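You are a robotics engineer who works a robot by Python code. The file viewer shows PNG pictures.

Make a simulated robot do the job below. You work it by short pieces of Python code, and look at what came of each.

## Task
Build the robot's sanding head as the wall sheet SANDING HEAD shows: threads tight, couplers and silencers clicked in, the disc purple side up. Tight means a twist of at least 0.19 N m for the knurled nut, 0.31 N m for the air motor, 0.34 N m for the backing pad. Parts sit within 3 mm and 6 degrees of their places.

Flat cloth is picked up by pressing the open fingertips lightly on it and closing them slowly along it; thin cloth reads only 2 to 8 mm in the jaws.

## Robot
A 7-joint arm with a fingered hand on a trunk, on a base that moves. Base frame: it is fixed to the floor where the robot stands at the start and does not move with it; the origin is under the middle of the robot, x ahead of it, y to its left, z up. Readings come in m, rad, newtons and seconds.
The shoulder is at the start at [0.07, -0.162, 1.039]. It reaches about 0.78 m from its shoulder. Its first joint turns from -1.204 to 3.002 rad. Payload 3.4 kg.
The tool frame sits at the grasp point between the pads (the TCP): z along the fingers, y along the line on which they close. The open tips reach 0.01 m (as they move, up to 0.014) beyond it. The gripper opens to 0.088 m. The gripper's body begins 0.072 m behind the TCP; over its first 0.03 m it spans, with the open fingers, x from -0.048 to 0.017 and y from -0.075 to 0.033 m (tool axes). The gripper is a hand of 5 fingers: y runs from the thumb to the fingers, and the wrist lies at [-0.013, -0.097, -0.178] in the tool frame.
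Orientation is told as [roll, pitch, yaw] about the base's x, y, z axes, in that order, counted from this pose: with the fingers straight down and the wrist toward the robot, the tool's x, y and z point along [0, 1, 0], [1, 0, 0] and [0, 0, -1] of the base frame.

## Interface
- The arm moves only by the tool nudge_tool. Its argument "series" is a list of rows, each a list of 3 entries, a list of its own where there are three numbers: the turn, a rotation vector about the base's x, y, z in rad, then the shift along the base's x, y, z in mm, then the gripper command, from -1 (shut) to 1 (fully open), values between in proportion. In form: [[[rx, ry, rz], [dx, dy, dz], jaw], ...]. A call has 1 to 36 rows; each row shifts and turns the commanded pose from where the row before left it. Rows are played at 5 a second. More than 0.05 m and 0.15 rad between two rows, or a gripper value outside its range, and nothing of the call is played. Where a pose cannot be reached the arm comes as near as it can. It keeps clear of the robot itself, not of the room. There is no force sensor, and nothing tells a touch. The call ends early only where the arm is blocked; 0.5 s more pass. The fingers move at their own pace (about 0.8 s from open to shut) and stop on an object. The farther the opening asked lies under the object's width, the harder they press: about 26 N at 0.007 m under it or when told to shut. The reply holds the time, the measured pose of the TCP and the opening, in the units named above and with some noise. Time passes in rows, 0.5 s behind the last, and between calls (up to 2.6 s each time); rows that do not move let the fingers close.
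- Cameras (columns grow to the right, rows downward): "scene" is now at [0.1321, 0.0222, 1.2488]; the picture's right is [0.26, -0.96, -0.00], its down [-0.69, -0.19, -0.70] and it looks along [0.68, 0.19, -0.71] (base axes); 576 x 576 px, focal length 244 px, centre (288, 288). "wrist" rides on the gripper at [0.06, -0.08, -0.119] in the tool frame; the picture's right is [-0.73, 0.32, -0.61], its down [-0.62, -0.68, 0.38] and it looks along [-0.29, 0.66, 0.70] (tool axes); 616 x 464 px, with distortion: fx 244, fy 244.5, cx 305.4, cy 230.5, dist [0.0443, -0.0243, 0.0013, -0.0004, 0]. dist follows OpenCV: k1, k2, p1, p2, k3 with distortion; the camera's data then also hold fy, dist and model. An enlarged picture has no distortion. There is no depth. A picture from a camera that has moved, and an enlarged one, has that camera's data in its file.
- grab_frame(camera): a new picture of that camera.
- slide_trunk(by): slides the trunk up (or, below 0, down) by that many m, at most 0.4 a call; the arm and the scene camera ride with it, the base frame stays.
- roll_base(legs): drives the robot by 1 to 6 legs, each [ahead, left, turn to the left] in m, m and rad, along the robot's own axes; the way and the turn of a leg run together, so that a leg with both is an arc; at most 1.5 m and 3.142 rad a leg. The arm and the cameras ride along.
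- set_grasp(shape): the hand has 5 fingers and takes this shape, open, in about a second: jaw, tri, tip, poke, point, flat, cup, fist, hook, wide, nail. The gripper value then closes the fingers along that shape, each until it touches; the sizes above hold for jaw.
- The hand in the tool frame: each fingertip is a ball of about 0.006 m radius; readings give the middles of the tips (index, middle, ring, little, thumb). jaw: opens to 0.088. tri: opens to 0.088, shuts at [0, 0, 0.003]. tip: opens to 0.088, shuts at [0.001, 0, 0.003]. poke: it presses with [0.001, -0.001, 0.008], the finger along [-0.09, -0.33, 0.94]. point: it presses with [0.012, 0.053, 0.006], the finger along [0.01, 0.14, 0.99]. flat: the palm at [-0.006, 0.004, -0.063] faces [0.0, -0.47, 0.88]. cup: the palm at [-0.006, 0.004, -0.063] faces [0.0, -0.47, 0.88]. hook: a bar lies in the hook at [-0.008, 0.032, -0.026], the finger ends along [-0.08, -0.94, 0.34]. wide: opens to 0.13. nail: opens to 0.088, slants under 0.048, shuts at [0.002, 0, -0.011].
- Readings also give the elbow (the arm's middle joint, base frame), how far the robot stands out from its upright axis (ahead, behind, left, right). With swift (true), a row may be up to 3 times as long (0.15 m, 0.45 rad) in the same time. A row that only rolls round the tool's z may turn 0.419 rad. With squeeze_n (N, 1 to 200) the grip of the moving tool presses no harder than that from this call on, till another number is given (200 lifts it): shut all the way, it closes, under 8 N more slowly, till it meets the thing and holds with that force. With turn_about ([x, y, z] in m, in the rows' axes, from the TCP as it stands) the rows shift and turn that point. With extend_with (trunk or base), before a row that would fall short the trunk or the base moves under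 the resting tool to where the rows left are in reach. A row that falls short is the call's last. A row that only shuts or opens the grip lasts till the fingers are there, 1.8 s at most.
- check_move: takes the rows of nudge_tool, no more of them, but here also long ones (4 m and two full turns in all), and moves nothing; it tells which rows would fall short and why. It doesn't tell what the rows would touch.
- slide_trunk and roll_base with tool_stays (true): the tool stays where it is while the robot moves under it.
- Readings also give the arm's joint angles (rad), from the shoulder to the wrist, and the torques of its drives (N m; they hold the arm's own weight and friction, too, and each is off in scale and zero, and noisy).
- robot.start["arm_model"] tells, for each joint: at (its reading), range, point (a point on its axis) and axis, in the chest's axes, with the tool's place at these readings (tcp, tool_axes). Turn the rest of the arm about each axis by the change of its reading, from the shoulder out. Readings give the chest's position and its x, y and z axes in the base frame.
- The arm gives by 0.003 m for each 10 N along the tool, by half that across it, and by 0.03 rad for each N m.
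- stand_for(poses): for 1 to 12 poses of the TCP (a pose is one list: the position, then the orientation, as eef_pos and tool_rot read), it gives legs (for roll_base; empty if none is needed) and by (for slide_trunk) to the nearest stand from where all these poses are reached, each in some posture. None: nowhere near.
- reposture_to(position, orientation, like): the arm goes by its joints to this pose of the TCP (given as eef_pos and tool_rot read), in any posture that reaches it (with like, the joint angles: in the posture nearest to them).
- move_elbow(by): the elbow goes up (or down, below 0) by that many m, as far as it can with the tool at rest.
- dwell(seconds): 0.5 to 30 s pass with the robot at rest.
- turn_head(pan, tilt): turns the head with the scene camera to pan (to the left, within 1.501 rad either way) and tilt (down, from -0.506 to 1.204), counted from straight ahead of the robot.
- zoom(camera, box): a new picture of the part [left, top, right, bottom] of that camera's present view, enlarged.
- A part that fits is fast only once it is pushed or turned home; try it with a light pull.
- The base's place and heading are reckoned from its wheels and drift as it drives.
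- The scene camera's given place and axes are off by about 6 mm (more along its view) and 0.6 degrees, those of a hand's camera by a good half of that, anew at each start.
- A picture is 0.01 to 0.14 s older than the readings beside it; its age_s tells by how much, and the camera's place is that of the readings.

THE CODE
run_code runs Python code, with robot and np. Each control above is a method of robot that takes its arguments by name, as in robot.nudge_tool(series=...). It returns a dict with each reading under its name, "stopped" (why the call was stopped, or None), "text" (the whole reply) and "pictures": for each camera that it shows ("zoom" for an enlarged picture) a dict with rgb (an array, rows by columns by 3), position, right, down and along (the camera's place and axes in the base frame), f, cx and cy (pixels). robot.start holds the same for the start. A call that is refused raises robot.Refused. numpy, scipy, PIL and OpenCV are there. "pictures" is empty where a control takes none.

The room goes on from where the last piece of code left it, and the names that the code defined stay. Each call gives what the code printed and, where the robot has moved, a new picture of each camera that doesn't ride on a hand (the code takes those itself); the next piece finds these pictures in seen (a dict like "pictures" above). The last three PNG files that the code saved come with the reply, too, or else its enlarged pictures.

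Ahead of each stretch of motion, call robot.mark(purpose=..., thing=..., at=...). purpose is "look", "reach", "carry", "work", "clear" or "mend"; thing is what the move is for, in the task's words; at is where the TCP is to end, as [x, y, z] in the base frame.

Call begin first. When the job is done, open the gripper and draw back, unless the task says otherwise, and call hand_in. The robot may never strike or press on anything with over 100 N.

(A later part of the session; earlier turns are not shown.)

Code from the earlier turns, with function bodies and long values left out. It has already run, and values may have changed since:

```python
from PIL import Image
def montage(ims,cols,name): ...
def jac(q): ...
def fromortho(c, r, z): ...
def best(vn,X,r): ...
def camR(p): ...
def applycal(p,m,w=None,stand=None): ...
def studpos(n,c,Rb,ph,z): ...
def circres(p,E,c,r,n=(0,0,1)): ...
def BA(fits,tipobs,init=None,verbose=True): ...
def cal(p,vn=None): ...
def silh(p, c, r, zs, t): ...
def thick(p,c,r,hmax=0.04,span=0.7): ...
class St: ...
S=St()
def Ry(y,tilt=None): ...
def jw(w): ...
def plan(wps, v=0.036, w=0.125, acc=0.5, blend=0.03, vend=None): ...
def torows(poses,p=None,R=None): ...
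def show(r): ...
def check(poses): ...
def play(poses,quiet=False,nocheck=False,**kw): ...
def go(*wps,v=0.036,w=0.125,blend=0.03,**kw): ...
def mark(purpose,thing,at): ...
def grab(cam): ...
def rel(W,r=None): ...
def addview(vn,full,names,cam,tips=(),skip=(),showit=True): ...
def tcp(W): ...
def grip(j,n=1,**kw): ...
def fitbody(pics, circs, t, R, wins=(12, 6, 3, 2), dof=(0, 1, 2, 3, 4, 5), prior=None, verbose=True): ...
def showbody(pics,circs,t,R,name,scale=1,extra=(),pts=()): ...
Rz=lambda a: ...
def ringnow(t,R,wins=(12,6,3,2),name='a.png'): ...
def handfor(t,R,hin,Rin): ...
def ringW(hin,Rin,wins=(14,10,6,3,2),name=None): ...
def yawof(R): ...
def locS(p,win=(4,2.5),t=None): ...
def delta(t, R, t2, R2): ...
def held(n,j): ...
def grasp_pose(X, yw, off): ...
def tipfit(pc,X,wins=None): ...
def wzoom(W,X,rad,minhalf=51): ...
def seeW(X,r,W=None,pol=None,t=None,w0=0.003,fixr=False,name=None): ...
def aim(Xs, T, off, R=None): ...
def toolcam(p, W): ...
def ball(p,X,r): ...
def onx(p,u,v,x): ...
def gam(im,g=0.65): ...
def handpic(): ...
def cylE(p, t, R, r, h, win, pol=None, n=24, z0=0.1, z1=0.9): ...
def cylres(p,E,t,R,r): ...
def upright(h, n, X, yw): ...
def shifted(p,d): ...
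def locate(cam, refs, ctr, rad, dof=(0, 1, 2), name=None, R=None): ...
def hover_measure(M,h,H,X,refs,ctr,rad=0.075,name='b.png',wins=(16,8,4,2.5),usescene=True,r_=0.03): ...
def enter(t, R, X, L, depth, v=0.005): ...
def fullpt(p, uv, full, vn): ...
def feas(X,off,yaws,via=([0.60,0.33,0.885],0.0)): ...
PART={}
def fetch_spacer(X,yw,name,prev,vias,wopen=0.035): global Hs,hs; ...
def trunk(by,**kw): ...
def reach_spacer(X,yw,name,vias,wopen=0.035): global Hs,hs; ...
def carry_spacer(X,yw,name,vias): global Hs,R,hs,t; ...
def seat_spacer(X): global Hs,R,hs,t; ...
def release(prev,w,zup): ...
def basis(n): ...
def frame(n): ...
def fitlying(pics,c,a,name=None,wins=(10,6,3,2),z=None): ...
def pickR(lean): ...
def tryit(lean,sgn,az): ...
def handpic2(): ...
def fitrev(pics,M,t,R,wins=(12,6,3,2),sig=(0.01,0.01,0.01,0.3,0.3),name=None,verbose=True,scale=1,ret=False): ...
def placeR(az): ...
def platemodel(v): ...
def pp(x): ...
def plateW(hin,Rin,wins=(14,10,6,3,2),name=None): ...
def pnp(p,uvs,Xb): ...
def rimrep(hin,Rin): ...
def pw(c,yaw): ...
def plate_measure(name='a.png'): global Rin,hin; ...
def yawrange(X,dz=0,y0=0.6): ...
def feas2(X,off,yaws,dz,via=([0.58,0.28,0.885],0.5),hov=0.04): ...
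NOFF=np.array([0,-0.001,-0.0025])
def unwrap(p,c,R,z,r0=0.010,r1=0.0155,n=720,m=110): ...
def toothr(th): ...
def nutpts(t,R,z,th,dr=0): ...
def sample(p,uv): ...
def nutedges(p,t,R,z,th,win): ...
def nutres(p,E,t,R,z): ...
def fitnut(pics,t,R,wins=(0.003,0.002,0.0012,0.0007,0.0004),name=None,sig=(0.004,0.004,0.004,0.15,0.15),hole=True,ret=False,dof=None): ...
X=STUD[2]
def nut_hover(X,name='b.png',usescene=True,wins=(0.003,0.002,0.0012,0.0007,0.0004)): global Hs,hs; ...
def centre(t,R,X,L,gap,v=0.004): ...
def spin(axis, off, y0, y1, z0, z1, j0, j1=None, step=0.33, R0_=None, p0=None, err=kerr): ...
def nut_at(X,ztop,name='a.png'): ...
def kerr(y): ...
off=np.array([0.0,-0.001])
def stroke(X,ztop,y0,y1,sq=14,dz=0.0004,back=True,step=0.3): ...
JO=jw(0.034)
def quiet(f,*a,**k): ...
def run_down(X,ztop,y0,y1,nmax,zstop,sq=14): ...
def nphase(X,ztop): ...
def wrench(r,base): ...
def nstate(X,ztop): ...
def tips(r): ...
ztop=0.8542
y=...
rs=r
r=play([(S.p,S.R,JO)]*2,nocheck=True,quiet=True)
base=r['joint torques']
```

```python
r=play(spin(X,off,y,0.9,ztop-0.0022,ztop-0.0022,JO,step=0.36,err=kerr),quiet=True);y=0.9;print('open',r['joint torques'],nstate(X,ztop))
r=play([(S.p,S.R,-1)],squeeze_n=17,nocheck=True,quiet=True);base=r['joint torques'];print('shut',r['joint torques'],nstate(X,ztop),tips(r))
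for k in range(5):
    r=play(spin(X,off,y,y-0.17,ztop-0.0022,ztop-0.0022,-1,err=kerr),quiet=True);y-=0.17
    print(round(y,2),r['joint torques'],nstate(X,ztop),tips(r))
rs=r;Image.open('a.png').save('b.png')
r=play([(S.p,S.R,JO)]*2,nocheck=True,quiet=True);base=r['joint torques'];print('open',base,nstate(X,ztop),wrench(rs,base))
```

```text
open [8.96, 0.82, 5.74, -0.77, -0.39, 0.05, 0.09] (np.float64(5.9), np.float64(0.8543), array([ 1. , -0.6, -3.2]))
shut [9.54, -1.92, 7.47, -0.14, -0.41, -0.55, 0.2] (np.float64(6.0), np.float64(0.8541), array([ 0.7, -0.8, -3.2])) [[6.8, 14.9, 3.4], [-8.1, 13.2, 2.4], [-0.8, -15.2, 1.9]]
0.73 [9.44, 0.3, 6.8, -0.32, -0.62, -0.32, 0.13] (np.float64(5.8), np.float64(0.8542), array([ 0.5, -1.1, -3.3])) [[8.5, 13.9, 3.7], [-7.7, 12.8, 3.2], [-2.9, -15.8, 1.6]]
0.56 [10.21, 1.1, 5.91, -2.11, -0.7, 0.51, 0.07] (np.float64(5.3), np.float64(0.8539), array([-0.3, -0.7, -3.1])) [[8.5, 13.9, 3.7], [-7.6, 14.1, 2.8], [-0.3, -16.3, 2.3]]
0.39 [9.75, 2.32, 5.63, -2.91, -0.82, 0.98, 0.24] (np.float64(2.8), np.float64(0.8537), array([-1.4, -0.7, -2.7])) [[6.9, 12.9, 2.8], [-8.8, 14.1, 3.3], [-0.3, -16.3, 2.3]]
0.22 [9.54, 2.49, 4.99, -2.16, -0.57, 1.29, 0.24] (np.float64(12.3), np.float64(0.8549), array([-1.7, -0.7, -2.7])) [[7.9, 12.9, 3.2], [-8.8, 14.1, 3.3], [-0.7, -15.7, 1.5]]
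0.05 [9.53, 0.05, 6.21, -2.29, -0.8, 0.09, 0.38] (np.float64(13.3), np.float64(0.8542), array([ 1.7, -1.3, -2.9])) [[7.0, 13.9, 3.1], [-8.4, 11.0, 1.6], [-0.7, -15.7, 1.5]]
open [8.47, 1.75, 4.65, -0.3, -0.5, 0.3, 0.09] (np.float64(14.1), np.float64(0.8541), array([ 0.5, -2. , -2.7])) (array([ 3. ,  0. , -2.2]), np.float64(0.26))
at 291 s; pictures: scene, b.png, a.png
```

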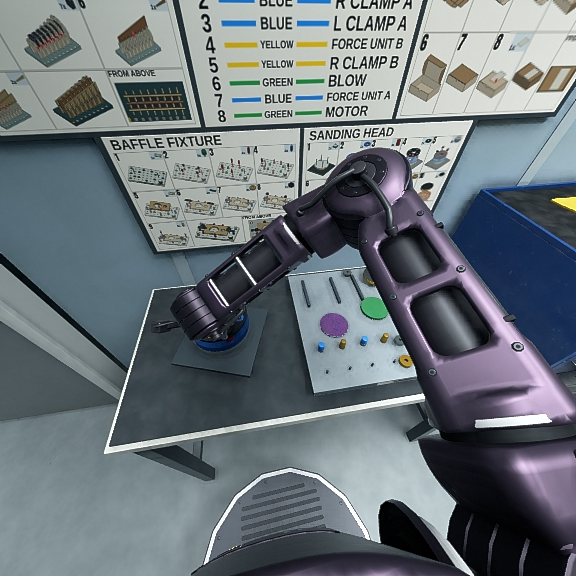

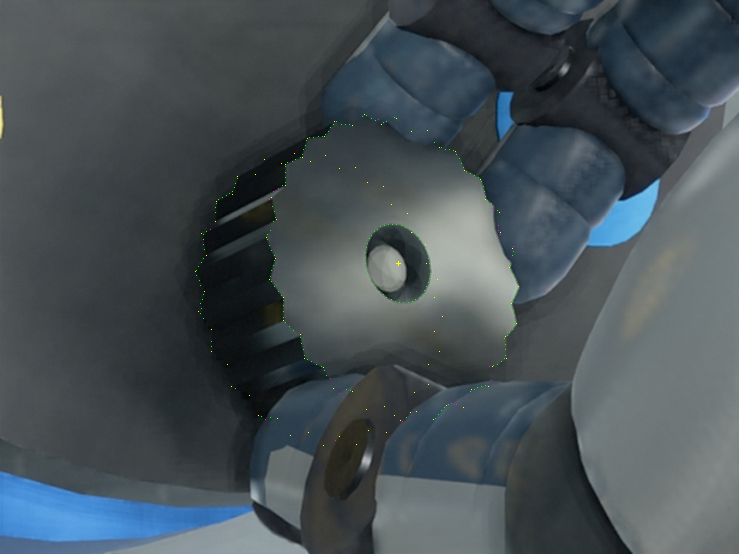

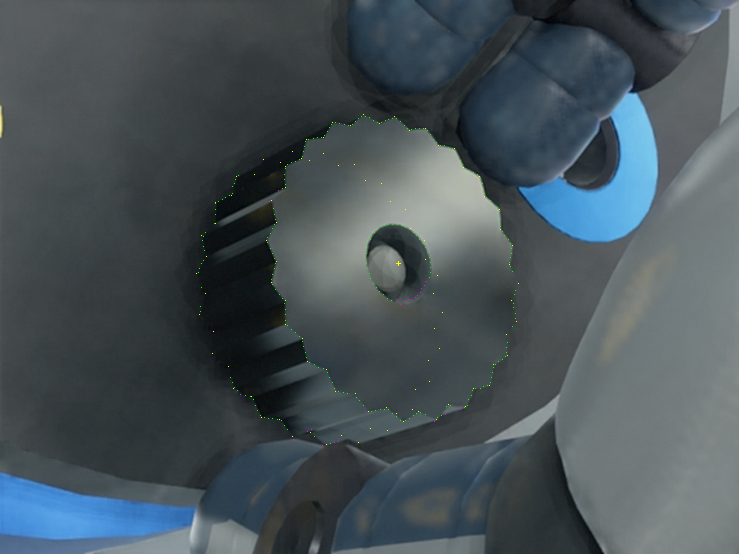

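```python
mark('work','knurled nut 1: light pull to check it',S.p+[0,0,0.008])
r=play([(S.p,S.R,-1)],squeeze_n=6,nocheck=True,quiet=True);base=r['joint torques'];print('shut',base,nstate(X,ztop),tips(r))
for k in range(4):
    r=play([(S.p+[0,0,0.002],S.R,-1)],quiet=True);print(round(S.p[2],4),r['eef_pos'][2],r['joint torques'],nstate(X,ztop),wrench(r,base),tips(r))
rs=r;r=play([(S.p,S.R,JO)]*2,nocheck=True,quiet=True);print('open',r['eef_pos'][2],r['joint torques'],nstate(X,ztop),wrench(rs,r['joint torques']))
```

```text
shut [9.47, 1.52, 5.34, -1.05, -0.49, 0.22, 0.01] (np.float64(14.1), np.float64(0.8538), array([ 1. , -1.6, -3.2])) [[6.9, 13.9, 2.8], [-6.7, 13.1, 3.1], [0.1, -18.0, 2.0]]
0.854 0.8525 [10.08, 1.51, 6.3, -0.83, -0.67, 0.27, 0.03] (np.float64(14.0), np.float64(0.8539), array([ 1. , -1.9, -2.8])) (array([ 0.2, -0.7, -2.8]), np.float64(-0.0)) [[7.8, 14.1, 2.8], [-7.5, 13.7, 3.2], [-0.1, -18.4, 3.6]]
0.856 0.8539 [10.39, 1.29, 6.81, -1.6, -0.93, 0.33, 0.16] (np.float64(14.1), np.float64(0.8538), array([ 0.6, -1.9, -0.8])) (array([ 1.3,  0.5, -3.4]), np.float64(0.1)) [[6.7, 14.8, 3.7], [-7.5, 13.7, 3.2], [-0.1, -18.4, 3.6]]
0.858 0.8566 [10.89, 2.34, 6.98, -1.73, -1.08, 0.54, 0.19] (np.float64(14.0), np.float64(0.8541), array([ 0.4, -2.4,  1.4])) (array([ 0.9,  1.3, -4.6]), np.float64(0.13)) [[6.7, 14.4, 3.3], [-7.9, 13.5, 3.6], [-0.5, -19.1, 3.4]]
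0.86 0.86 [8.72, 1.63, 4.47, -0.49, -0.23, 0.22, -0.14] (np.float64(14.1), np.float64(0.8541), array([ 0.9, -2.5,  6. ])) (array([-1.3, -0.4,  1.9]), np.float64(-0.12)) [[7.1, 10.6, 3.6], [-6.9, 11.9, 2.3], [1.0, -13.2, 2.4]]
open 0.8588 [9.13, 0.73, 5.04, -0.96, -0.49, 0.3, -0.03] (np.float64(14.2), np.float64(0.8544), array([ 1.2, -2.3,  4.6])) (array([-1. , -0.6,  1.2]), np.float64(-0.08))
at 296 s; pictures: scene, a.png
```

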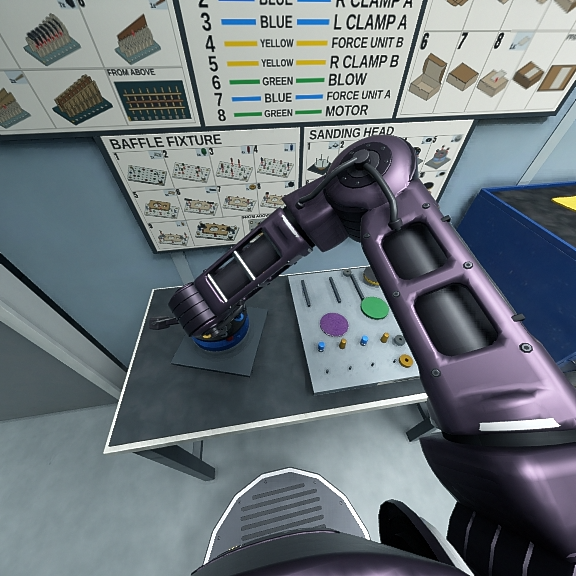

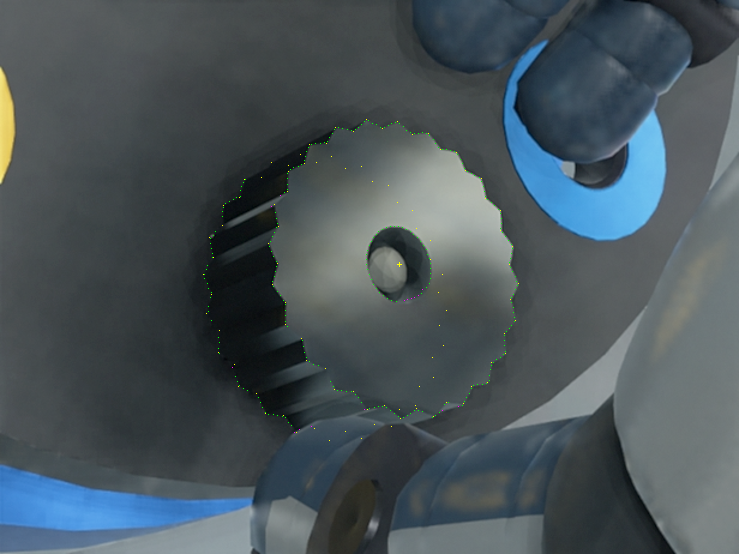

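```python
mark('work','knurled nut 1: tighten it',X)
ZG=0.8541-0.0050
def nstate2(X,ztop):
    t,R,T=quiet(nut_at,X,ztop);Rt=tcp(grab('wrist'))[1];return np.degrees(yawof(R))%15,Rt.T@(t-T),Image.open('a.png').copy()
off=np.array([-0.001,-0.001])
r=play(spin(X,off,y,0.95,S.p[2],ZG,JO,step=0.3,err=kerr),quiet=True);y=0.95;base=r['joint torques'];a,h,im=nstate2(X,ztop);print('open',base,round(a,1),np.round(h*1000,1));ims=[im]
r=play([(S.p,S.R,-1)],squeeze_n=22,nocheck=True,quiet=True);a,h,im=nstate2(X,ztop);ims.append(im);print('shut',r['joint torques'],round(a,1),np.round(h*1000,1),tips(r))
for k in range(4):
    r=play(spin(X,off,y,y-0.12,ZG,ZG,-1,err=kerr)[-1:],quiet=True);y-=0.12;a,h,im=nstate2(X,ztop);ims.append(im)
    print(round(y,2),r['joint torques'],round(a,1),np.round(h*1000,1),wrench(r,base),tips(r))
montage([i.resize((492,369)) for i in ims],3,'b.png')
```

```text
Traceback (most recent call last):
  File "code102", line 7, in <module>
    r=play(spin(X,off,y,0.95,S.p[2],ZG,JO,step=0.3,err=kerr),quiet=True);y=0.95;base=r['joint torques'];a,h,im=nstate2(X,ztop);print('open',base,round(a,1),np.round(h*1000,1));ims=[im]
  File "code20", line 68, in play
    ch=poses[k:k+36];r=robot.nudge_tool(series=torows(ch),**kw);S.p,S.R,S.j=ch[-1];S.last=r;S.log.append({k:v for k,v in r.items() if k!='pictures'})
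                       ~~~~~~~~~~~~~~~~^^^^^^^^^^^^^^^^^^^^^^^^
Refused: row 2 steps farther than a row can; nothing moved
at 296 s; pictures: scene
```

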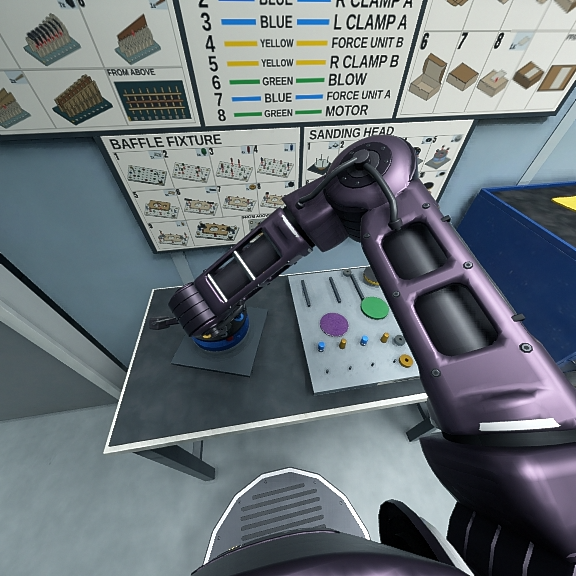

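```python
import inspect
mark('work','knurled nut',[X[0],X[1],ZG])
rows=spin(X,off,y,0.95,S.p[2],ZG,JO,step=0.135,err=kerr)
r0=play(rows);y=0.95
ph,h,im0=nstate2(X,ztop);print('before',round(ph,1),np.round(h*1000,1),tips(r0),r0['joint torques'])
r1=grip(-1,squeeze_n=22)
ph,h,im1=nstate2(X,ztop);print('gripped',round(ph,1),np.round(h*1000,1),tips(r1),r1['joint torques'])
montage([im0,im1],2,'b.png')
```

```text
t 298.4 pos [0.5171 0.367  0.8475] rot [0.004, -0.001, 0.94] w 0.0348 | err mm [ 1.  -3.6 -1.6] mrad [  3.   3. -10.] stopped None
   q [1.847, 0.316, -2.169, 1.967, -2.279, 0.7, -1.763] tq [9.21, -0.39, 5.43, -0.69, -0.3, -0.15, -0.01] chest z 1.099
before 14.3 [-0.8 -0.6 -6.3] [[7.5, 23.3, 3.4], [-7.1, 23.3, 3.7], [0.2, -24.6, 3.1]] [9.21, -0.39, 5.43, -0.69, -0.3, -0.15, -0.01]
t 300.0 pos [0.5168 0.3672 0.8474] rot [0.004, -0.001, 0.939] w 0.0181 | err mm [ 0.7 -3.4 -1.7] mrad [  3.   3. -11.] stopped None
   q [1.845, 0.314, -2.169, 1.967, -2.279, 0.702, -1.761] tq [9.74, 0.63, 5.87, -1.04, -0.36, -0.02, -0.03] chest z 1.099
gripped 14.2 [-1.4 -0.5 -6. ] [[6.9, 14.7, 3.4], [-7.8, 14.3, 2.5], [-1.6, -15.9, 1.9]] [9.74, 0.63, 5.87, -1.04, -0.36, -0.02, -0.03]
at 300 s; pictures: scene, a.png, b.png
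```

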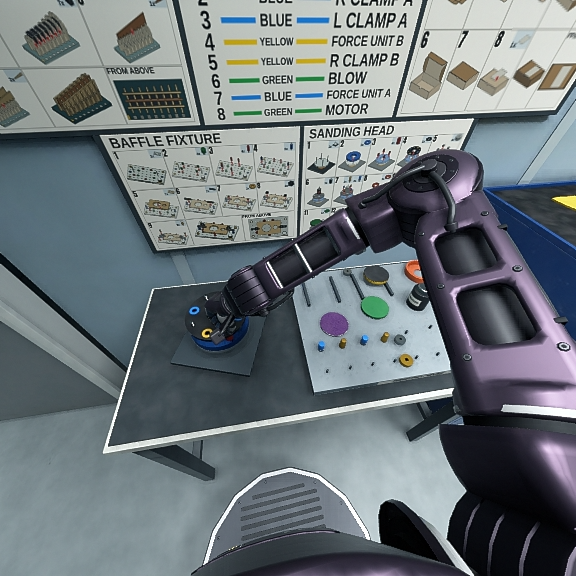

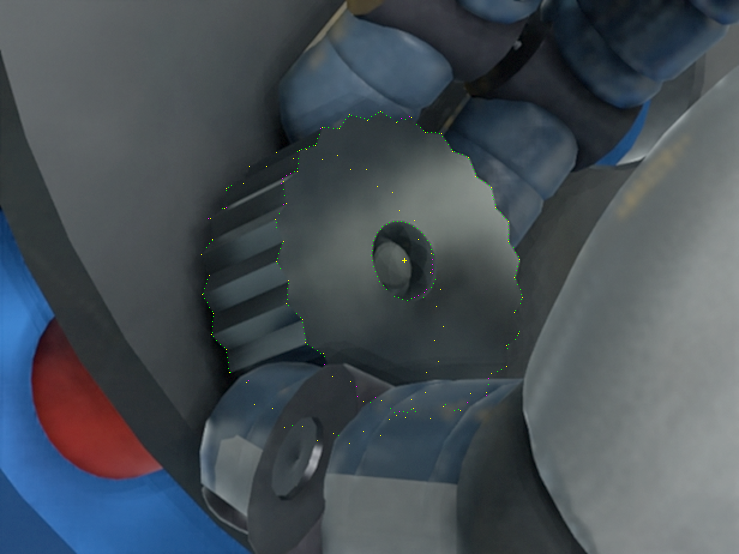

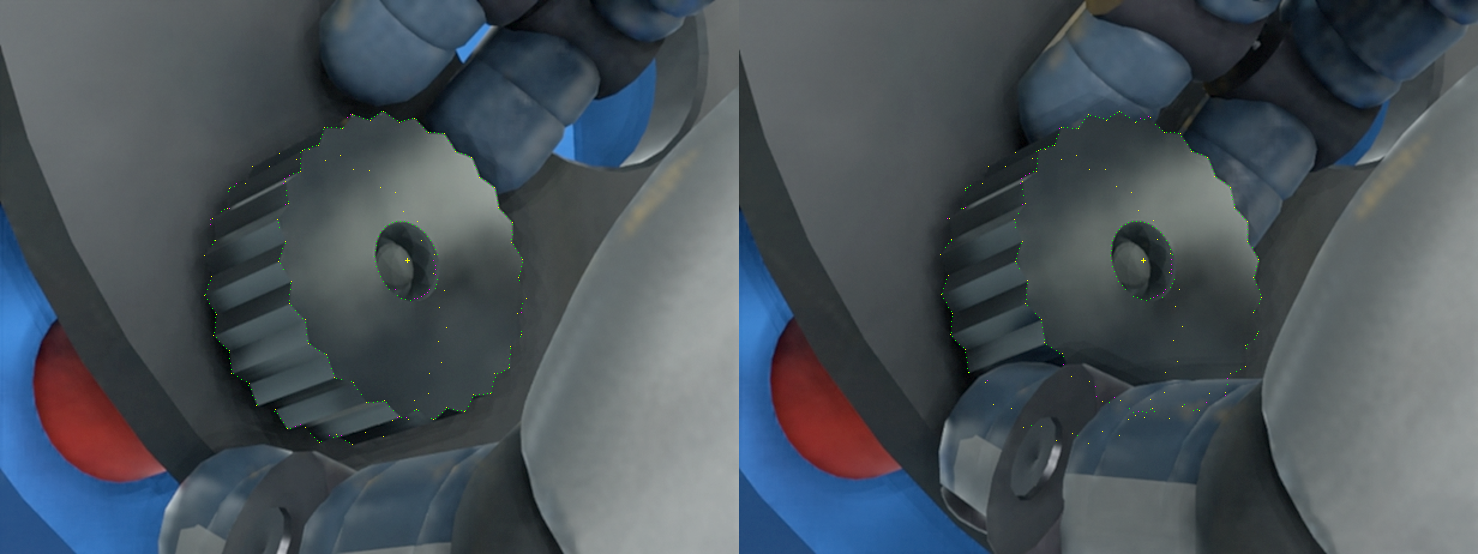

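```python
base=r1['joint torques']
def twist(dy,n=2):
    global y
    rows=[(np.r_[X[:2],S.p[2]]-Ry(y+dy*(i+1)/n)@np.r_[off[:2],0]-kerr(y+dy*(i+1)/n),Ry(y+dy*(i+1)/n),-1) for i in range(n)]
    y+=dy;return play(rows,quiet=True)
ims=[]
r=twist(-0.2);ph,h,im=nstate2(X,ztop);ims.append(im)
print(round(y,2),'meas yaw',r['tool_rot'],'phase',round(ph,1),np.round(h*1000,1),tips(r),r['joint torques'],wrench(r,base))
im.save('b.png')
```

```text
0.75 meas yaw [0.01, -0.001, 0.741] phase 14.1 [-1.3 -0.9 -6. ] [[6.6, 13.8, 3.2], [-6.3, 14.4, 3.2], [-2.3, -15.6, 2.1]] [9.18, 0.67, 5.39, -1.47, -0.48, 0.45, -0.07] (array([-1.6,  1.6,  1.9]), np.float64(0.02))
at 301 s; pictures: scene, a.png, b.png
```

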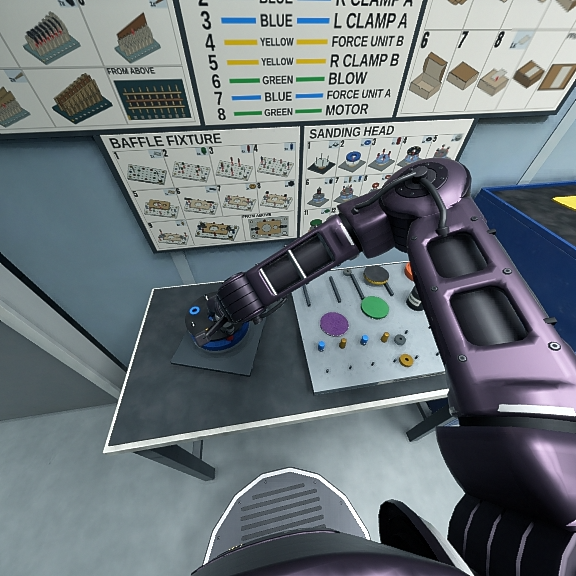

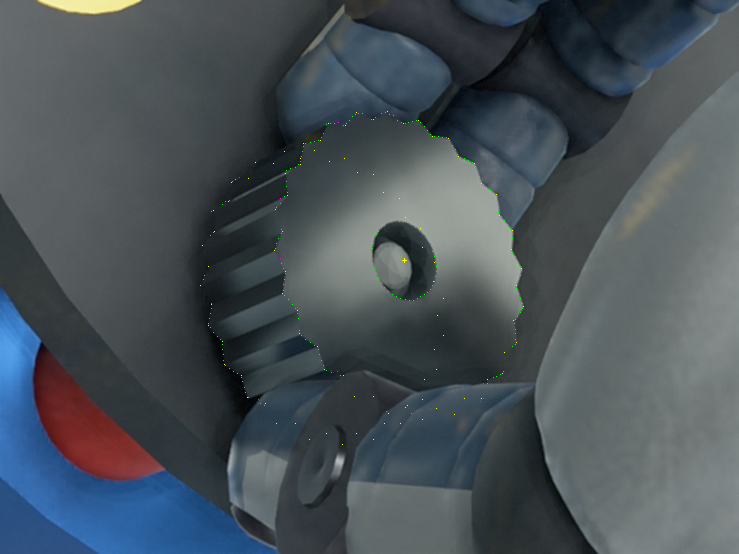

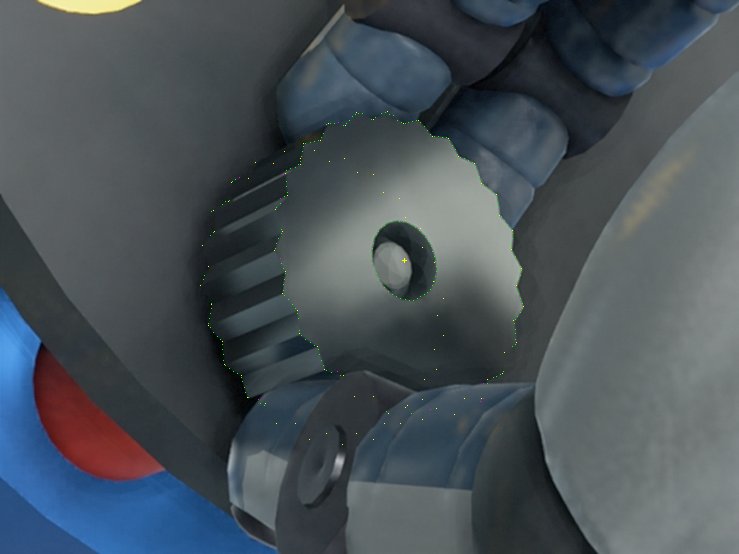

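```python
r=twist(-0.35,3);ph,h,im=nstate2(X,ztop);ims.append(im)
print(round(y,2),'meas yaw',r['tool_rot'],'phase',round(ph,1),np.round(h*1000,1),tips(r),r['joint torques'],wrench(r,base), r['width'])
```

```text
0.4 meas yaw [0.003, -0.003, 0.395] phase 13.3 [ 0.3 -1.6 -6.3] [[7.5, 13.4, 1.8], [-8.0, 12.1, 3.4], [-5.7, -15.2, 2.6]] [9.6, 0.6, 6.29, -0.64, -0.6, -0.08, 0.3] (array([1.9, 1.7, 0.4]), np.float64(0.3)) 0.0153
at 302 s; pictures: scene, a.png
```

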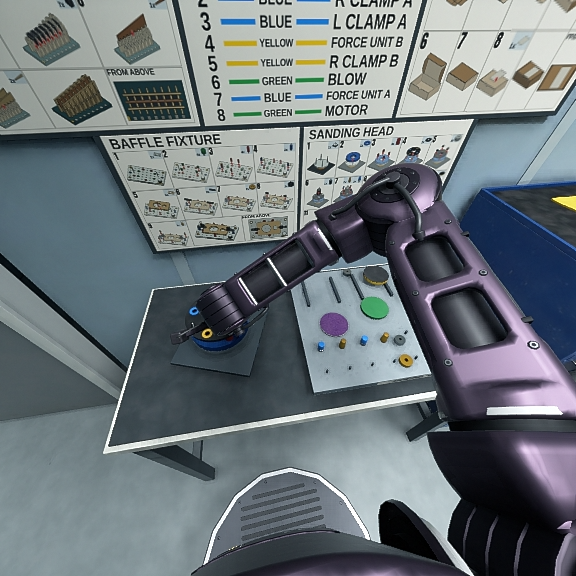

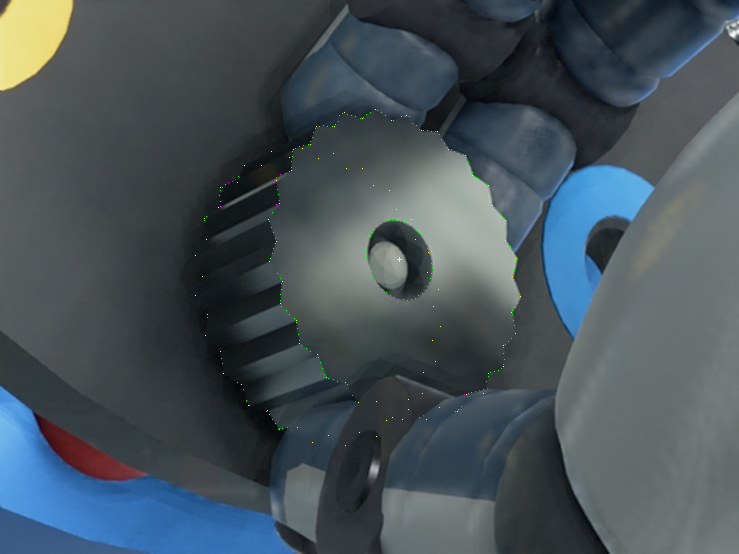

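```python
rr=[robot.grab_frame(camera='wrist') for i in range(6)]
print([k for k in rr[0].keys()])
for q in rr: print(q.get('joint torques'),q.get('tool_rot'))
for l in S.log[-45:]: print(l['time'] if 'time' in l else '',l['tool_rot'][2],l['width'],l['joint torques'][4:],l['joint angles'][4:])
```

```text
['stopped', 'text', 'taken', 'pictures']
None None
None None
None None
None None
None None
None None
 1.436 0.0347 [-0.11, -0.33, 0.0] [-1.58, 0.248, -2.806]
 1.433 0.0143 [-0.29, -0.11, -0.09] [-1.581, 0.248, -2.801]
 1.329 0.013 [0.31, -0.99, 0.25] [-1.894, 0.349, -2.443]
 1.238 0.013 [0.18, -0.39, 0.08] [-2.049, 0.461, -2.257]
 1.131 0.0131 [0.21, -0.66, 0.17] [-2.147, 0.578, -2.101]
 1.026 0.0116 [0.24, -2.34, 0.62] [-2.217, 0.686, -1.972]
 0.935 0.0118 [0.18, -2.22, 0.6] [-2.269, 0.778, -1.859]
 0.829 0.0109 [0.06, -2.16, 0.59] [-2.293, 0.876, -1.749]
 0.835 0.034 [-0.46, -0.09, -0.03] [-2.286, 0.871, -1.751]
 0.835 0.0169 [-0.32, -0.12, -0.01] [-2.288, 0.869, -1.751]
 0.746 0.0166 [-0.18, -0.29, 0.12] [-2.306, 0.951, -1.658]
 0.666 0.0166 [-0.32, -0.27, 0.2] [-2.314, 1.021, -1.58]
 0.58 0.0158 [-0.23, 0.14, 0.08] [-2.306, 1.098, -1.501]
 0.488 0.0158 [-0.54, 0.31, 0.1] [-2.3, 1.171, -1.419]
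 0.401 0.0157 [-0.27, 0.58, 0.09] [-2.278, 1.203, -1.311]
 0.316 0.0157 [-0.43, 0.63, 0.06] [-2.255, 1.264, -1.243]
 0.227 0.0154 [-0.08, 0.9, -0.02] [-2.208, 1.279, -1.131]
 0.145 0.0153 [-0.19, 0.96, 0.04] [-2.147, 1.285, -1.038]
 0.057 0.0153 [-0.12, 1.22, 0.07] [-2.089, 1.276, -0.942]
 -0.033 0.0152 [0.0, 1.27, 0.1] [-2.011, 1.271, -0.866]
 -0.114 0.0152 [0.42, 1.27, -0.13] [-1.951, 1.279, -0.801]
 -0.202 0.015 [0.33, 1.59, 0.0] [-1.923, 1.351, -0.763]
 -0.294 0.0147 [0.53, 1.17, 0.0] [-1.874, 1.395, -0.717]
 -0.384 0.0151 [-0.51, 0.34, 0.27] [-1.808, 1.41, -0.67]
 -0.467 0.015 [-0.71, 0.24, 0.38] [-1.733, 1.408, -0.623]
 -0.552 0.0149 [-0.76, 0.43, 0.41] [-1.663, 1.408, -0.581]
 -0.556 0.0354 [-0.42, 0.36, -0.05] [-1.663, 1.408, -0.579]
 0.888 0.0354 [-0.39, 0.05, 0.09] [-2.293, 0.73, -1.695]
 0.888 0.0191 [-0.41, -0.55, 0.2] [-2.292, 0.733, -1.691]
 0.72 0.0168 [-0.62, -0.32, 0.13] [-2.3, 0.888, -1.536]
 0.555 0.017 [-0.7, 0.51, 0.07] [-2.286, 1.028, -1.388]
 0.384 0.016 [-0.82, 0.98, 0.24] [-2.244, 1.159, -1.255]
 0.218 0.0159 [-0.57, 1.29, 0.24] [-2.189, 1.279, -1.127]
 0.043 0.0156 [-0.8, 0.09, 0.38] [-2.087, 1.293, -0.948]
 0.043 0.0339 [-0.5, 0.3, 0.09] [-2.086, 1.293, -0.948]
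 0.043 0.0185 [-0.49, 0.22, 0.01] [-2.087, 1.293, -0.948]
 0.043 0.0178 [-0.67, 0.27, 0.03] [-2.086, 1.293, -0.948]
 0.043 0.0164 [-0.93, 0.33, 0.16] [-2.08, 1.295, -0.951]
 0.043 0.0171 [-1.08, 0.54, 0.19] [-2.077, 1.295, -0.956]
 0.044 0.0149 [-0.23, 0.22, -0.14] [-2.053, 1.271, -0.946]
 0.045 0.0349 [-0.49, 0.3, -0.03] [-2.053, 1.271, -0.946]
 0.94 0.0348 [-0.3, -0.15, -0.01] [-2.279, 0.7, -1.763]
 0.939 0.0181 [-0.36, -0.02, -0.03] [-2.279, 0.702, -1.761]
 0.741 0.0165 [-0.48, 0.45, -0.07] [-2.313, 0.887, -1.566]
 0.395 0.0153 [-0.6, -0.08, 0.3] [-2.269, 1.161, -1.26]
at 302 s; pictures: none, as the robot has not moved
```

```python
r=twist(-0.24,2);ph,h,im=nstate2(X,ztop);ims.append(im)
print(round(y,2),'meas yaw',r['tool_rot'],'phase',round(ph,1),np.round(h*1000,1),tips(r),r['joint torques'],wrench(r,base), r['width'])
```

```text
0.16 meas yaw [0.001, 0.003, 0.152] phase 13.1 [ 4.4 -1.  -6.1] [[6.4, 15.7, 3.6], [-7.6, 8.0, 1.5], [-1.3, -14.4, 2.9]] [9.34, -3.06, 9.21, -2.17, -1.52, -1.12, 0.67] (array([10.7,  3.3,  1.6]), np.float64(0.45)) 0.014
at 303 s; pictures: scene, a.png
```

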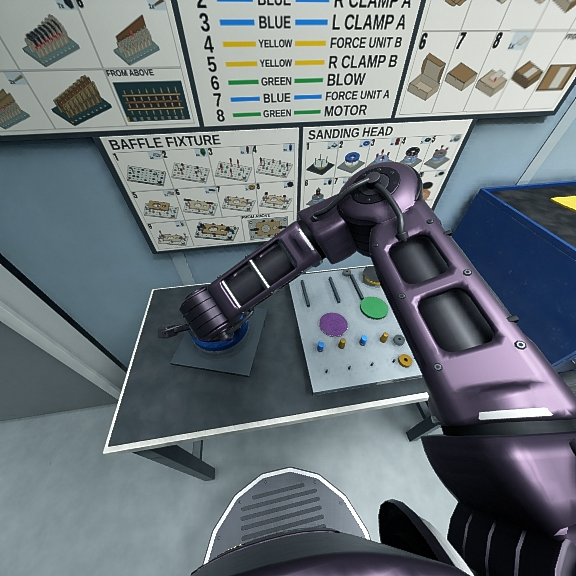

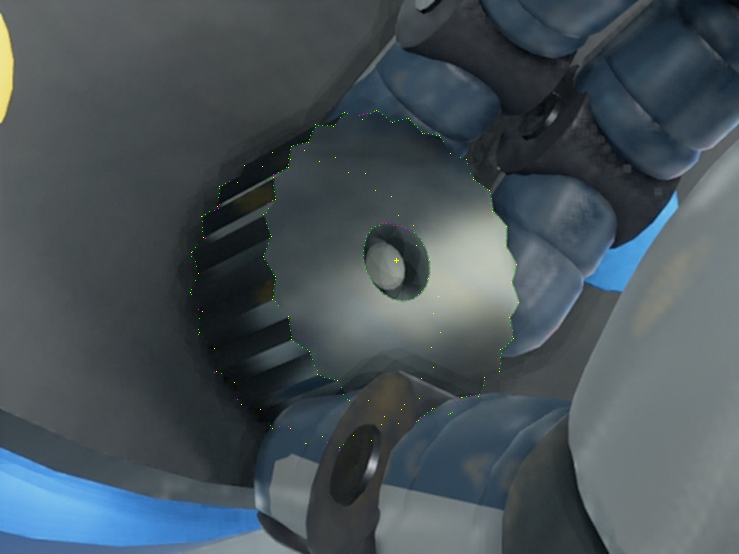

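```python
q=np.array(r['joint angles']);J,p,Rt=jac(q);Jt=np.vstack([Rt.T@J[:3],Rt.T@J[3:]]);print(np.round(Jt.T,3))
for l in S.log[-85:-43]: print(l['tool_rot'][2],l['width'],l['joint torques'],np.round(np.array(l['fingertips'])[[0,1,4]]*1000,1).tolist())
print(r['text'])
```

```text
[[ 0.021  0.252 -0.393 -0.996  0.085  0.002]
 [-0.31   0.238 -0.046  0.02   0.215  0.976]
 [ 0.326 -0.04  -0.262 -0.051  0.975 -0.214]
 [ 0.008 -0.352  0.072  0.468 -0.166 -0.868]
 [-0.086 -0.143  0.084  0.841 -0.216  0.495]
 [-0.175  0.093 -0.038 -0.488 -0.697  0.525]
 [ 0.03   0.01  -0.008  0.     0.602  0.799]]
-0.34 0.0403 [4.74, 14.52, 7.53, 0.58, -0.54, -0.32, 0.04] [[7.4, 27.1, 2.4], [-6.7, 27.8, 2.8], [0.4, -29.3, 2.4]]
0.666 0.0395 [10.24, 0.87, 8.26, 1.81, -0.52, -0.48, 0.06] [[8.9, 26.8, 3.2], [-7.4, 26.4, 2.3], [0.6, -28.8, 2.1]]
0.866 0.0393 [10.48, -0.44, 7.99, 1.7, -0.53, -0.68, -0.01] [[8.9, 26.8, 3.2], [-7.4, 26.4, 2.3], [0.6, -28.8, 2.1]]
0.881 0.0393 [10.61, -1.38, 7.86, 1.69, -0.55, -0.64, 0.0] [[8.9, 26.8, 3.2], [-7.4, 26.4, 2.3], [0.6, -28.8, 2.1]]
0.881 0.0393 [10.84, -1.46, 8.1, 1.81, -0.55, -0.65, 0.07] [[8.9, 26.8, 3.2], [-7.4, 26.4, 2.3], [0.6, -28.8, 2.1]]
0.881 0.0392 [10.33, -0.22, 7.2, 2.61, -0.46, -0.41, 0.05] [[8.0, 27.5, 2.8], [-7.4, 26.4, 2.3], [1.4, -28.4, 1.1]]
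0.88 0.0664 [10.0, -1.13, 6.53, 2.15, -0.39, -0.35, -0.02] [[7.8, 38.8, 3.1], [-7.4, 39.6, 3.2], [-0.2, -39.8, 2.2]]
1.194 0.0404 [5.16, -2.67, 5.08, 1.31, -0.17, -0.46, 0.02] [[7.0, 25.9, 3.0], [-8.1, 26.0, 2.8], [0.1, -27.0, 2.8]]
1.196 0.0185 [5.82, -1.16, 4.95, 1.72, -0.16, -0.4, -0.04] [[8.2, 14.9, 3.1], [-6.8, 13.8, 2.5], [0.5, -16.8, 1.8]]
1.196 0.0189 [5.99, -1.01, 5.24, 2.4, -0.16, -0.41, 0.02] [[8.2, 14.9, 3.1], [-6.3, 13.2, 2.6], [0.6, -17.1, 1.6]]
1.446 0.0189 [9.08, -0.49, 6.36, -0.49, -0.17, -0.59, 0.05] [[8.2, 14.9, 3.1], [-6.3, 13.2, 2.6], [0.6, -17.1, 1.6]]
1.445 0.0189 [9.36, -0.65, 6.58, -0.48, -0.16, -0.49, 0.0] [[8.2, 14.9, 3.1], [-6.3, 13.2, 2.6], [0.6, -17.1, 1.6]]
1.444 0.0189 [9.6, -0.67, 6.56, -0.61, -0.27, -0.59, 0.0] [[8.2, 14.9, 3.1], [-6.3, 13.2, 2.6], [0.6, -17.1, 1.6]]
1.445 0.0165 [9.71, -0.41, 6.68, -0.59, -0.31, -0.67, -0.01] [[8.3, 14.4, 2.7], [-6.3, 13.2, 2.6], [-1.2, -17.4, 3.4]]
1.445 0.0171 [8.76, -1.03, 6.18, -0.17, -0.18, -0.49, 0.02] [[8.3, 14.4, 2.7], [-6.3, 13.2, 2.6], [-0.3, -18.2, 3.0]]
1.442 0.017 [7.59, -1.54, 4.31, 0.22, -0.22, -0.22, 0.03] [[8.3, 14.4, 2.7], [-6.3, 13.2, 2.6], [-0.3, -18.2, 3.0]]
-0.854 0.0166 [9.43, 5.38, 0.96, -2.6, -0.69, 0.89, 0.2] [[6.7, 12.9, 4.3], [-7.3, 11.8, 2.3], [-1.0, -18.1, 3.2]]
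1.443 0.0366 [9.77, 0.67, 5.85, -0.81, -0.11, -0.38, -0.02] [[7.6, 22.9, 3.8], [-6.7, 24.5, 3.0], [0.2, -24.9, 1.9]]
-0.953 0.016 [9.79, 3.07, 2.93, -4.2, -0.73, 0.25, 0.14] [[8.0, 12.6, 3.0], [-7.8, 9.8, 2.4], [-0.8, -18.9, 2.3]]
1.441 0.0369 [9.51, 1.1, 5.47, -0.79, -0.1, -0.5, -0.02] [[7.8, 23.4, 3.3], [-8.1, 24.0, 3.0], [0.7, -25.6, 1.7]]
-0.951 0.0177 [9.92, 4.67, 0.83, -3.95, -0.87, 1.22, 0.26] [[7.3, 13.7, 2.6], [-8.4, 11.7, 3.3], [0.3, -16.6, 2.5]]
1.44 0.0376 [9.45, -0.85, 6.0, -1.26, -0.2, -0.36, 0.04] [[6.8, 24.4, 2.9], [-6.1, 23.5, 2.8], [0.2, -25.2, 1.6]]
-0.857 0.0173 [9.43, 4.02, 1.25, -1.92, -0.14, 1.68, 0.0] [[7.8, 12.3, 3.5], [-6.9, 12.7, 2.7], [0.1, -19.0, 1.6]]
1.44 0.0328 [9.08, 0.4, 5.28, -1.36, -0.2, -0.49, 0.04] [[7.5, 22.8, 1.8], [-7.5, 22.8, 3.3], [-0.4, -23.7, 2.6]]
-0.851 0.0169 [10.11, 4.51, 1.31, -3.82, -0.79, 1.28, 0.16] [[6.5, 13.4, 2.9], [-7.8, 12.9, 2.0], [-1.6, -17.5, 2.2]]
1.443 0.0352 [9.27, 0.55, 5.7, -1.53, -0.1, -0.48, -0.02] [[7.3, 21.9, 3.7], [-8.3, 22.1, 3.2], [0.1, -23.5, 1.5]]
-0.85 0.0175 [9.79, 4.51, 1.38, -3.83, -0.88, 1.23, 0.24] [[7.8, 13.2, 2.8], [-8.0, 13.1, 2.6], [-0.7, -17.0, 1.9]]
1.441 0.0347 [9.03, 0.59, 5.48, -1.43, -0.21, -0.29, 0.03] [[8.0, 22.8, 3.1], [-7.9, 23.1, 4.3], [-0.6, -24.5, 1.6]]
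-0.857 0.0165 [9.42, 3.84, 1.85, -3.38, -0.61, 1.14, 0.16] [[9.3, 13.0, 2.8], [-6.9, 12.4, 2.1], [0.2, -16.9, 1.8]]
1.439 0.0333 [9.49, 0.48, 5.4, -1.9, -0.14, -0.4, -0.04] [[7.7, 23.5, 3.5], [-7.0, 23.2, 2.7], [0.1, -23.8, 3.1]]
-0.863 0.0166 [9.32, 4.25, 1.43, -2.9, -0.64, 1.3, 0.16] [[7.2, 14.7, 2.6], [-7.0, 14.0, 2.8], [0.2, -15.9, 3.5]]
1.439 0.0351 [9.2, 0.1, 5.07, -1.87, -0.22, -0.39, 0.0] [[7.6, 22.6, 2.7], [-7.1, 22.1, 3.0], [0.3, -24.0, 2.5]]
-0.861 0.0176 [10.24, 3.47, 3.03, -3.58, -0.75, 0.79, 0.23] [[7.1, 12.2, 2.5], [-7.5, 11.9, 2.6], [-2.1, -17.2, 1.9]]
1.436 0.0348 [9.22, 0.59, 5.51, -0.84, -0.19, -0.46, -0.02] [[7.5, 23.4, 3.0], [-7.0, 23.3, 3.3], [-0.1, -24.5, 2.2]]
-0.868 0.0172 [9.35, 3.96, 1.74, -3.0, -0.6, 1.35, 0.12] [[8.1, 12.9, 3.4], [-7.2, 12.7, 3.0], [-0.7, -17.0, 2.6]]
1.436 0.0336 [9.42, -0.24, 5.51, -1.63, -0.24, -0.31, 0.08] [[7.6, 22.6, 3.6], [-6.3, 22.5, 2.9], [0.2, -24.0, 2.2]]
-0.861 0.0169 [9.43, 4.77, 2.4, -1.89, -0.47, 0.88, 0.13] [[7.2, 13.2, 3.1], [-7.5, 12.7, 2.7], [-0.7, -18.6, 2.2]]
1.436 0.0341 [9.24, 0.53, 5.53, -1.71, -0.15, -0.35, 0.06] [[7.4, 22.9, 3.0], [-7.5, 23.1, 2.9], [0.1, -23.8, 3.2]]
-0.857 0.0165 [9.75, 4.54, 1.05, -2.59, -0.36, 1.68, 0.09] [[7.8, 12.9, 2.8], [-8.1, 13.0, 2.5], [-2.0, -16.0, 2.1]]
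1.436 0.0347 [9.07, 0.99, 6.05, -1.69, -0.11, -0.33, 0.0] [[7.8, 22.3, 3.1], [-7.4, 22.5, 2.7], [-0.5, -24.3, 2.9]]
1.433 0.0143 [9.67, 0.11, 4.42, -1.32, -0.29, -0.11, -0.09] [[10.0, 10.8, 3.5], [-4.4, 12.7, 3.1], [2.1, -15.0, 2.6]]
1.329 0.013 [8.2, -1.45, 6.62, 2.42, 0.31, -0.99, 0.25] [[12.4, 11.1, 2.5], [-6.3, 12.3, 3.1], [1.5, -14.0, 0.7]]
clock: 303.2
eef_pos: [0.5187, 0.3619, 0.8489]
tool_rot: [0.001, 0.003, 0.152]
width: 0.014
shape: tri
fingertips: [[0.0064, 0.0157, 0.0036], [-0.0076, 0.008, 0.0015], [-0.0206, -0.004, -0.0548], [-0.0309, -0.0049, -0.0591], [-0.0013, -0.0144, 0.0029]]
joint angles: [1.787, 0.134, -2.079, 1.939, -2.176, 1.302, -1.061]
joint torques: [9.34, -3.06, 9.21, -2.17, -1.52, -1.12, 0.67]
elbow: [0.486, 0.1183, 1.1561]
joints allow a turn about the tool's z of: [1.222, -1.222]
trunk travel left (down, up): [-0.586, 0.354]
robot x, y, heading: [0.0821, 0.2054, 0.234]
stands out: [0.507, 0.261, 0.261, 0.261]
chest position: [0.0808, 0.1995, 1.102]
chest axes: [[0.9722, 0.2342, -0.0002], [-0.2342, 0.9722, 0.0026], [0.0008, -0.0025, 1.0]]
head pan, tilt: [-0.201, 0.822]
at 303 s; pictures: none, as the robot has not moved
```

```python
def rd(n=3):
    return [robot.dwell(seconds=0.5) for i in range(n)]
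A=[r]+rd(2)
mark('clear','knurled nut',[S.p[0],S.p[1],0.885])
r2=grip(jw(0.040));B=[r2]+rd(2)
ta=np.array([a['joint torques'] for a in A]);tb=np.array([a['joint torques'] for a in B]);print(ta,tb,sep='\n')
print(wrench({'joint angles':r['joint angles'],'joint torques':ta.mean(0)},tb.mean(0)))
print(nstate(X,ztop))
```

```text
t 305.7 pos [0.5186 0.3656 0.8474] rot [0.004, 0.0, 0.152] w 0.0409 | err mm [ 1.3 -4.1 -1.7] mrad [ 4.  1. -8.] stopped None
   q [1.785, 0.129, -2.075, 1.93, -2.176, 1.299, -1.061] tq [9.17, 0.74, 5.61, -0.33, -0.43, 0.22, 0.0] chest z 1.1022
[[ 9.34 -3.06  9.21 -2.17 -1.52 -1.12  0.67]
 [ 9.92 -3.32  9.68 -1.84 -1.57 -1.3   0.68]
 [10.   -2.95  9.65 -1.98 -1.62 -1.28  0.64]]
[[ 9.17  0.74  5.61 -0.33 -0.43  0.22  0.  ]
 [ 9.01  0.5   5.57 -0.68 -0.45  0.2   0.02]
 [ 9.14  0.68  5.35 -0.46 -0.48  0.26 -0.04]]
(array([11.7,  2.2, -0.2]), np.float64(0.4))
(np.float64(13.8), np.float64(0.8544), array([-0.2, -2.2, -6.3]))
at 307 s; pictures: scene, a.png
```

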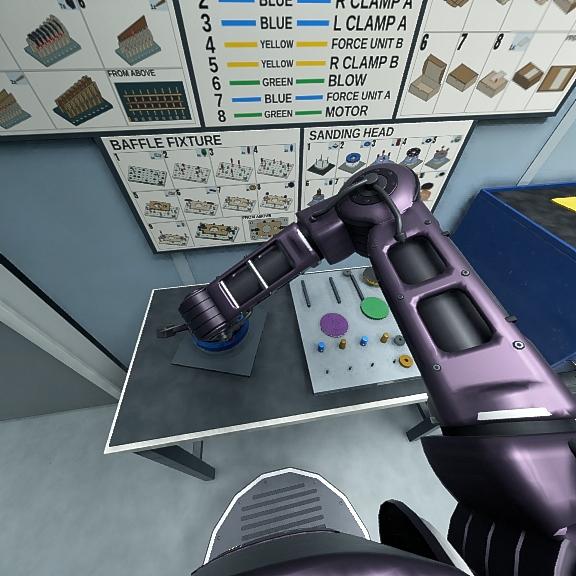

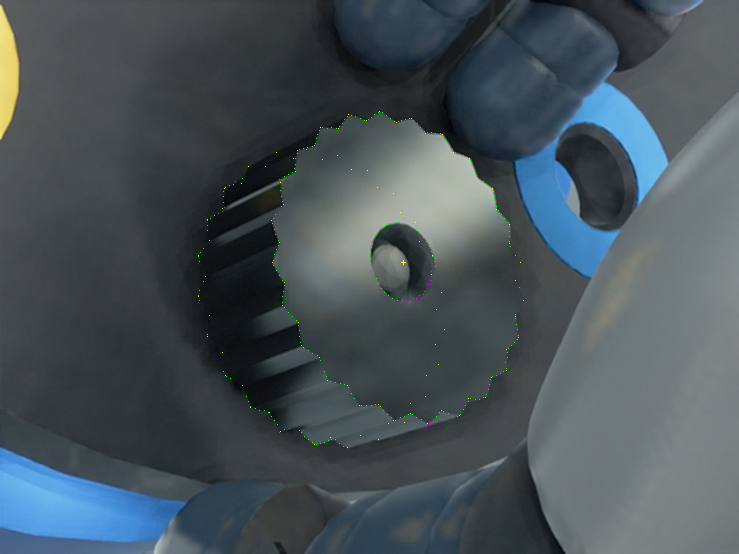

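```python
print({k:np.round(v,4) for k,v in PART.items() if k[0]=='n'},NOFF)
Xn=np.array(PART['n2'],float);yw=0.35
G,Rg=grasp_pose(Xn,yw,NOFF);E0=np.array([0.001,-0.002,-0.001])
mark('reach','knurled nut',G)
r=go((np.array([S.p[0],S.p[1],0.885]),),([0.535,0.25,0.885],0.3),(G-E0+[0,0.02,0.075],Rg),(G-E0+[0,0,0.025],),v=0.042,blend=0.03)
W=grab('wrist');pW=wzoom(W,Xn-[0,0,0.006],0.02)
t,R=fitnut([pW],Xn,np.eye(3),name='a.png',sig=(0.004,0.004,0.001,0.005,0.005));T,Rt=tcp(W)
print(np.round((t-Xn)*1000,1),np.round(Rt.T@(t-T)*1000,1))
```

```text
{'n1': array([0.4872, 0.1213, 0.7753]), 'n2': array([ 0.5498, -0.0524,  0.7749]), 'n3': array([0.7909, 0.0487, 0.7757]), 'n4': array([ 0.6932, -0.2277,  0.7749])} [ 0.     -0.001  -0.0025]
t 310.7 pos [ 0.5518 -0.0538  0.798 ] rot [0.002, 0.0, 0.338] w 0.0406 | err mm [ 2.1 -3.7 -0.4] mrad [  2.   1. -12.] stopped None
   q [1.742, 1.614, -2.21, 2.072, -2.246, 0.606, -2.449] tq [3.17, -2.88, 5.6, 1.08, -0.25, -0.41, 0.07] chest z 1.0995
  nut t [ 0.5512 -0.0524  0.7757] axis deg [-0.1  0.1] phase 8.7 rms 0.25 n 281 / 289
[ 1.4 -0.   0.8] [ 1.4 -0.7 21.9]
at 311 s; pictures: scene, a.png
```

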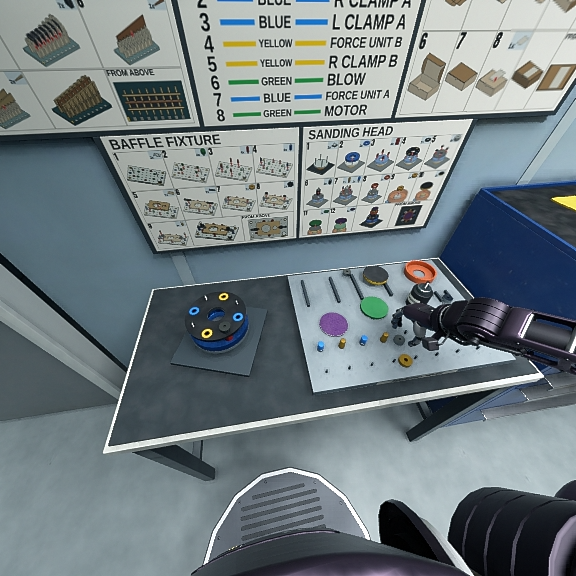

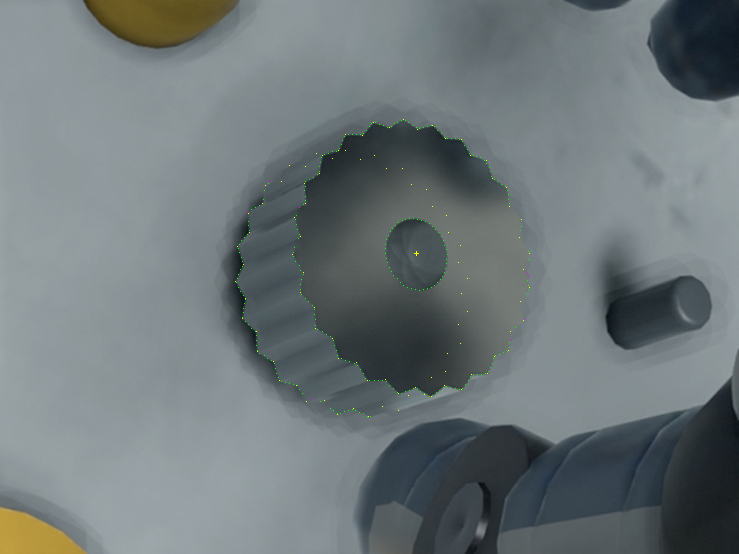

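```python
P=aim(t,T,NOFF,Rt);Hn=R.copy();tn=t.copy()
go((P+[0,0,0.012],),(P,),v=0.014,blend=0.004,quiet=True)
r=grip(-1,squeeze_n=5)
W=grab('wrist');T,Rt=tcp(W);pW=wzoom(W,tn-[0,0,0.006],0.02)
t,R=fitnut([pW],T+Rt@NOFF,Hn,name='a.png');hs,Hs=Rt.T@(t-T),Rt.T@R;print(np.round(hs*1000,1),tips(r))
```

```text
t 313.3 pos [ 0.5504 -0.0514  0.7737] rot [0.001, 0.0, 0.338] w 0.0184 | err mm [ 0.8 -2.9 -0.3] mrad [  1.   0. -12.] stopped None
   q [1.684, 1.564, -2.253, 2.035, -2.381, 0.532, -2.313] tq [3.54, -1.21, 5.54, 1.43, -0.23, -0.28, -0.04] chest z 1.0995
  nut t [ 0.5481 -0.0517  0.7749] axis deg [ 0.4 -0.2] phase 9.6 rms 0.36 n 235 / 241
[-0.4 -2.9 -2.1] [[7.4, 14.8, 2.3], [-7.8, 13.4, 4.3], [-0.4, -19.2, 1.8]]
at 313 s; pictures: scene, a.png
```

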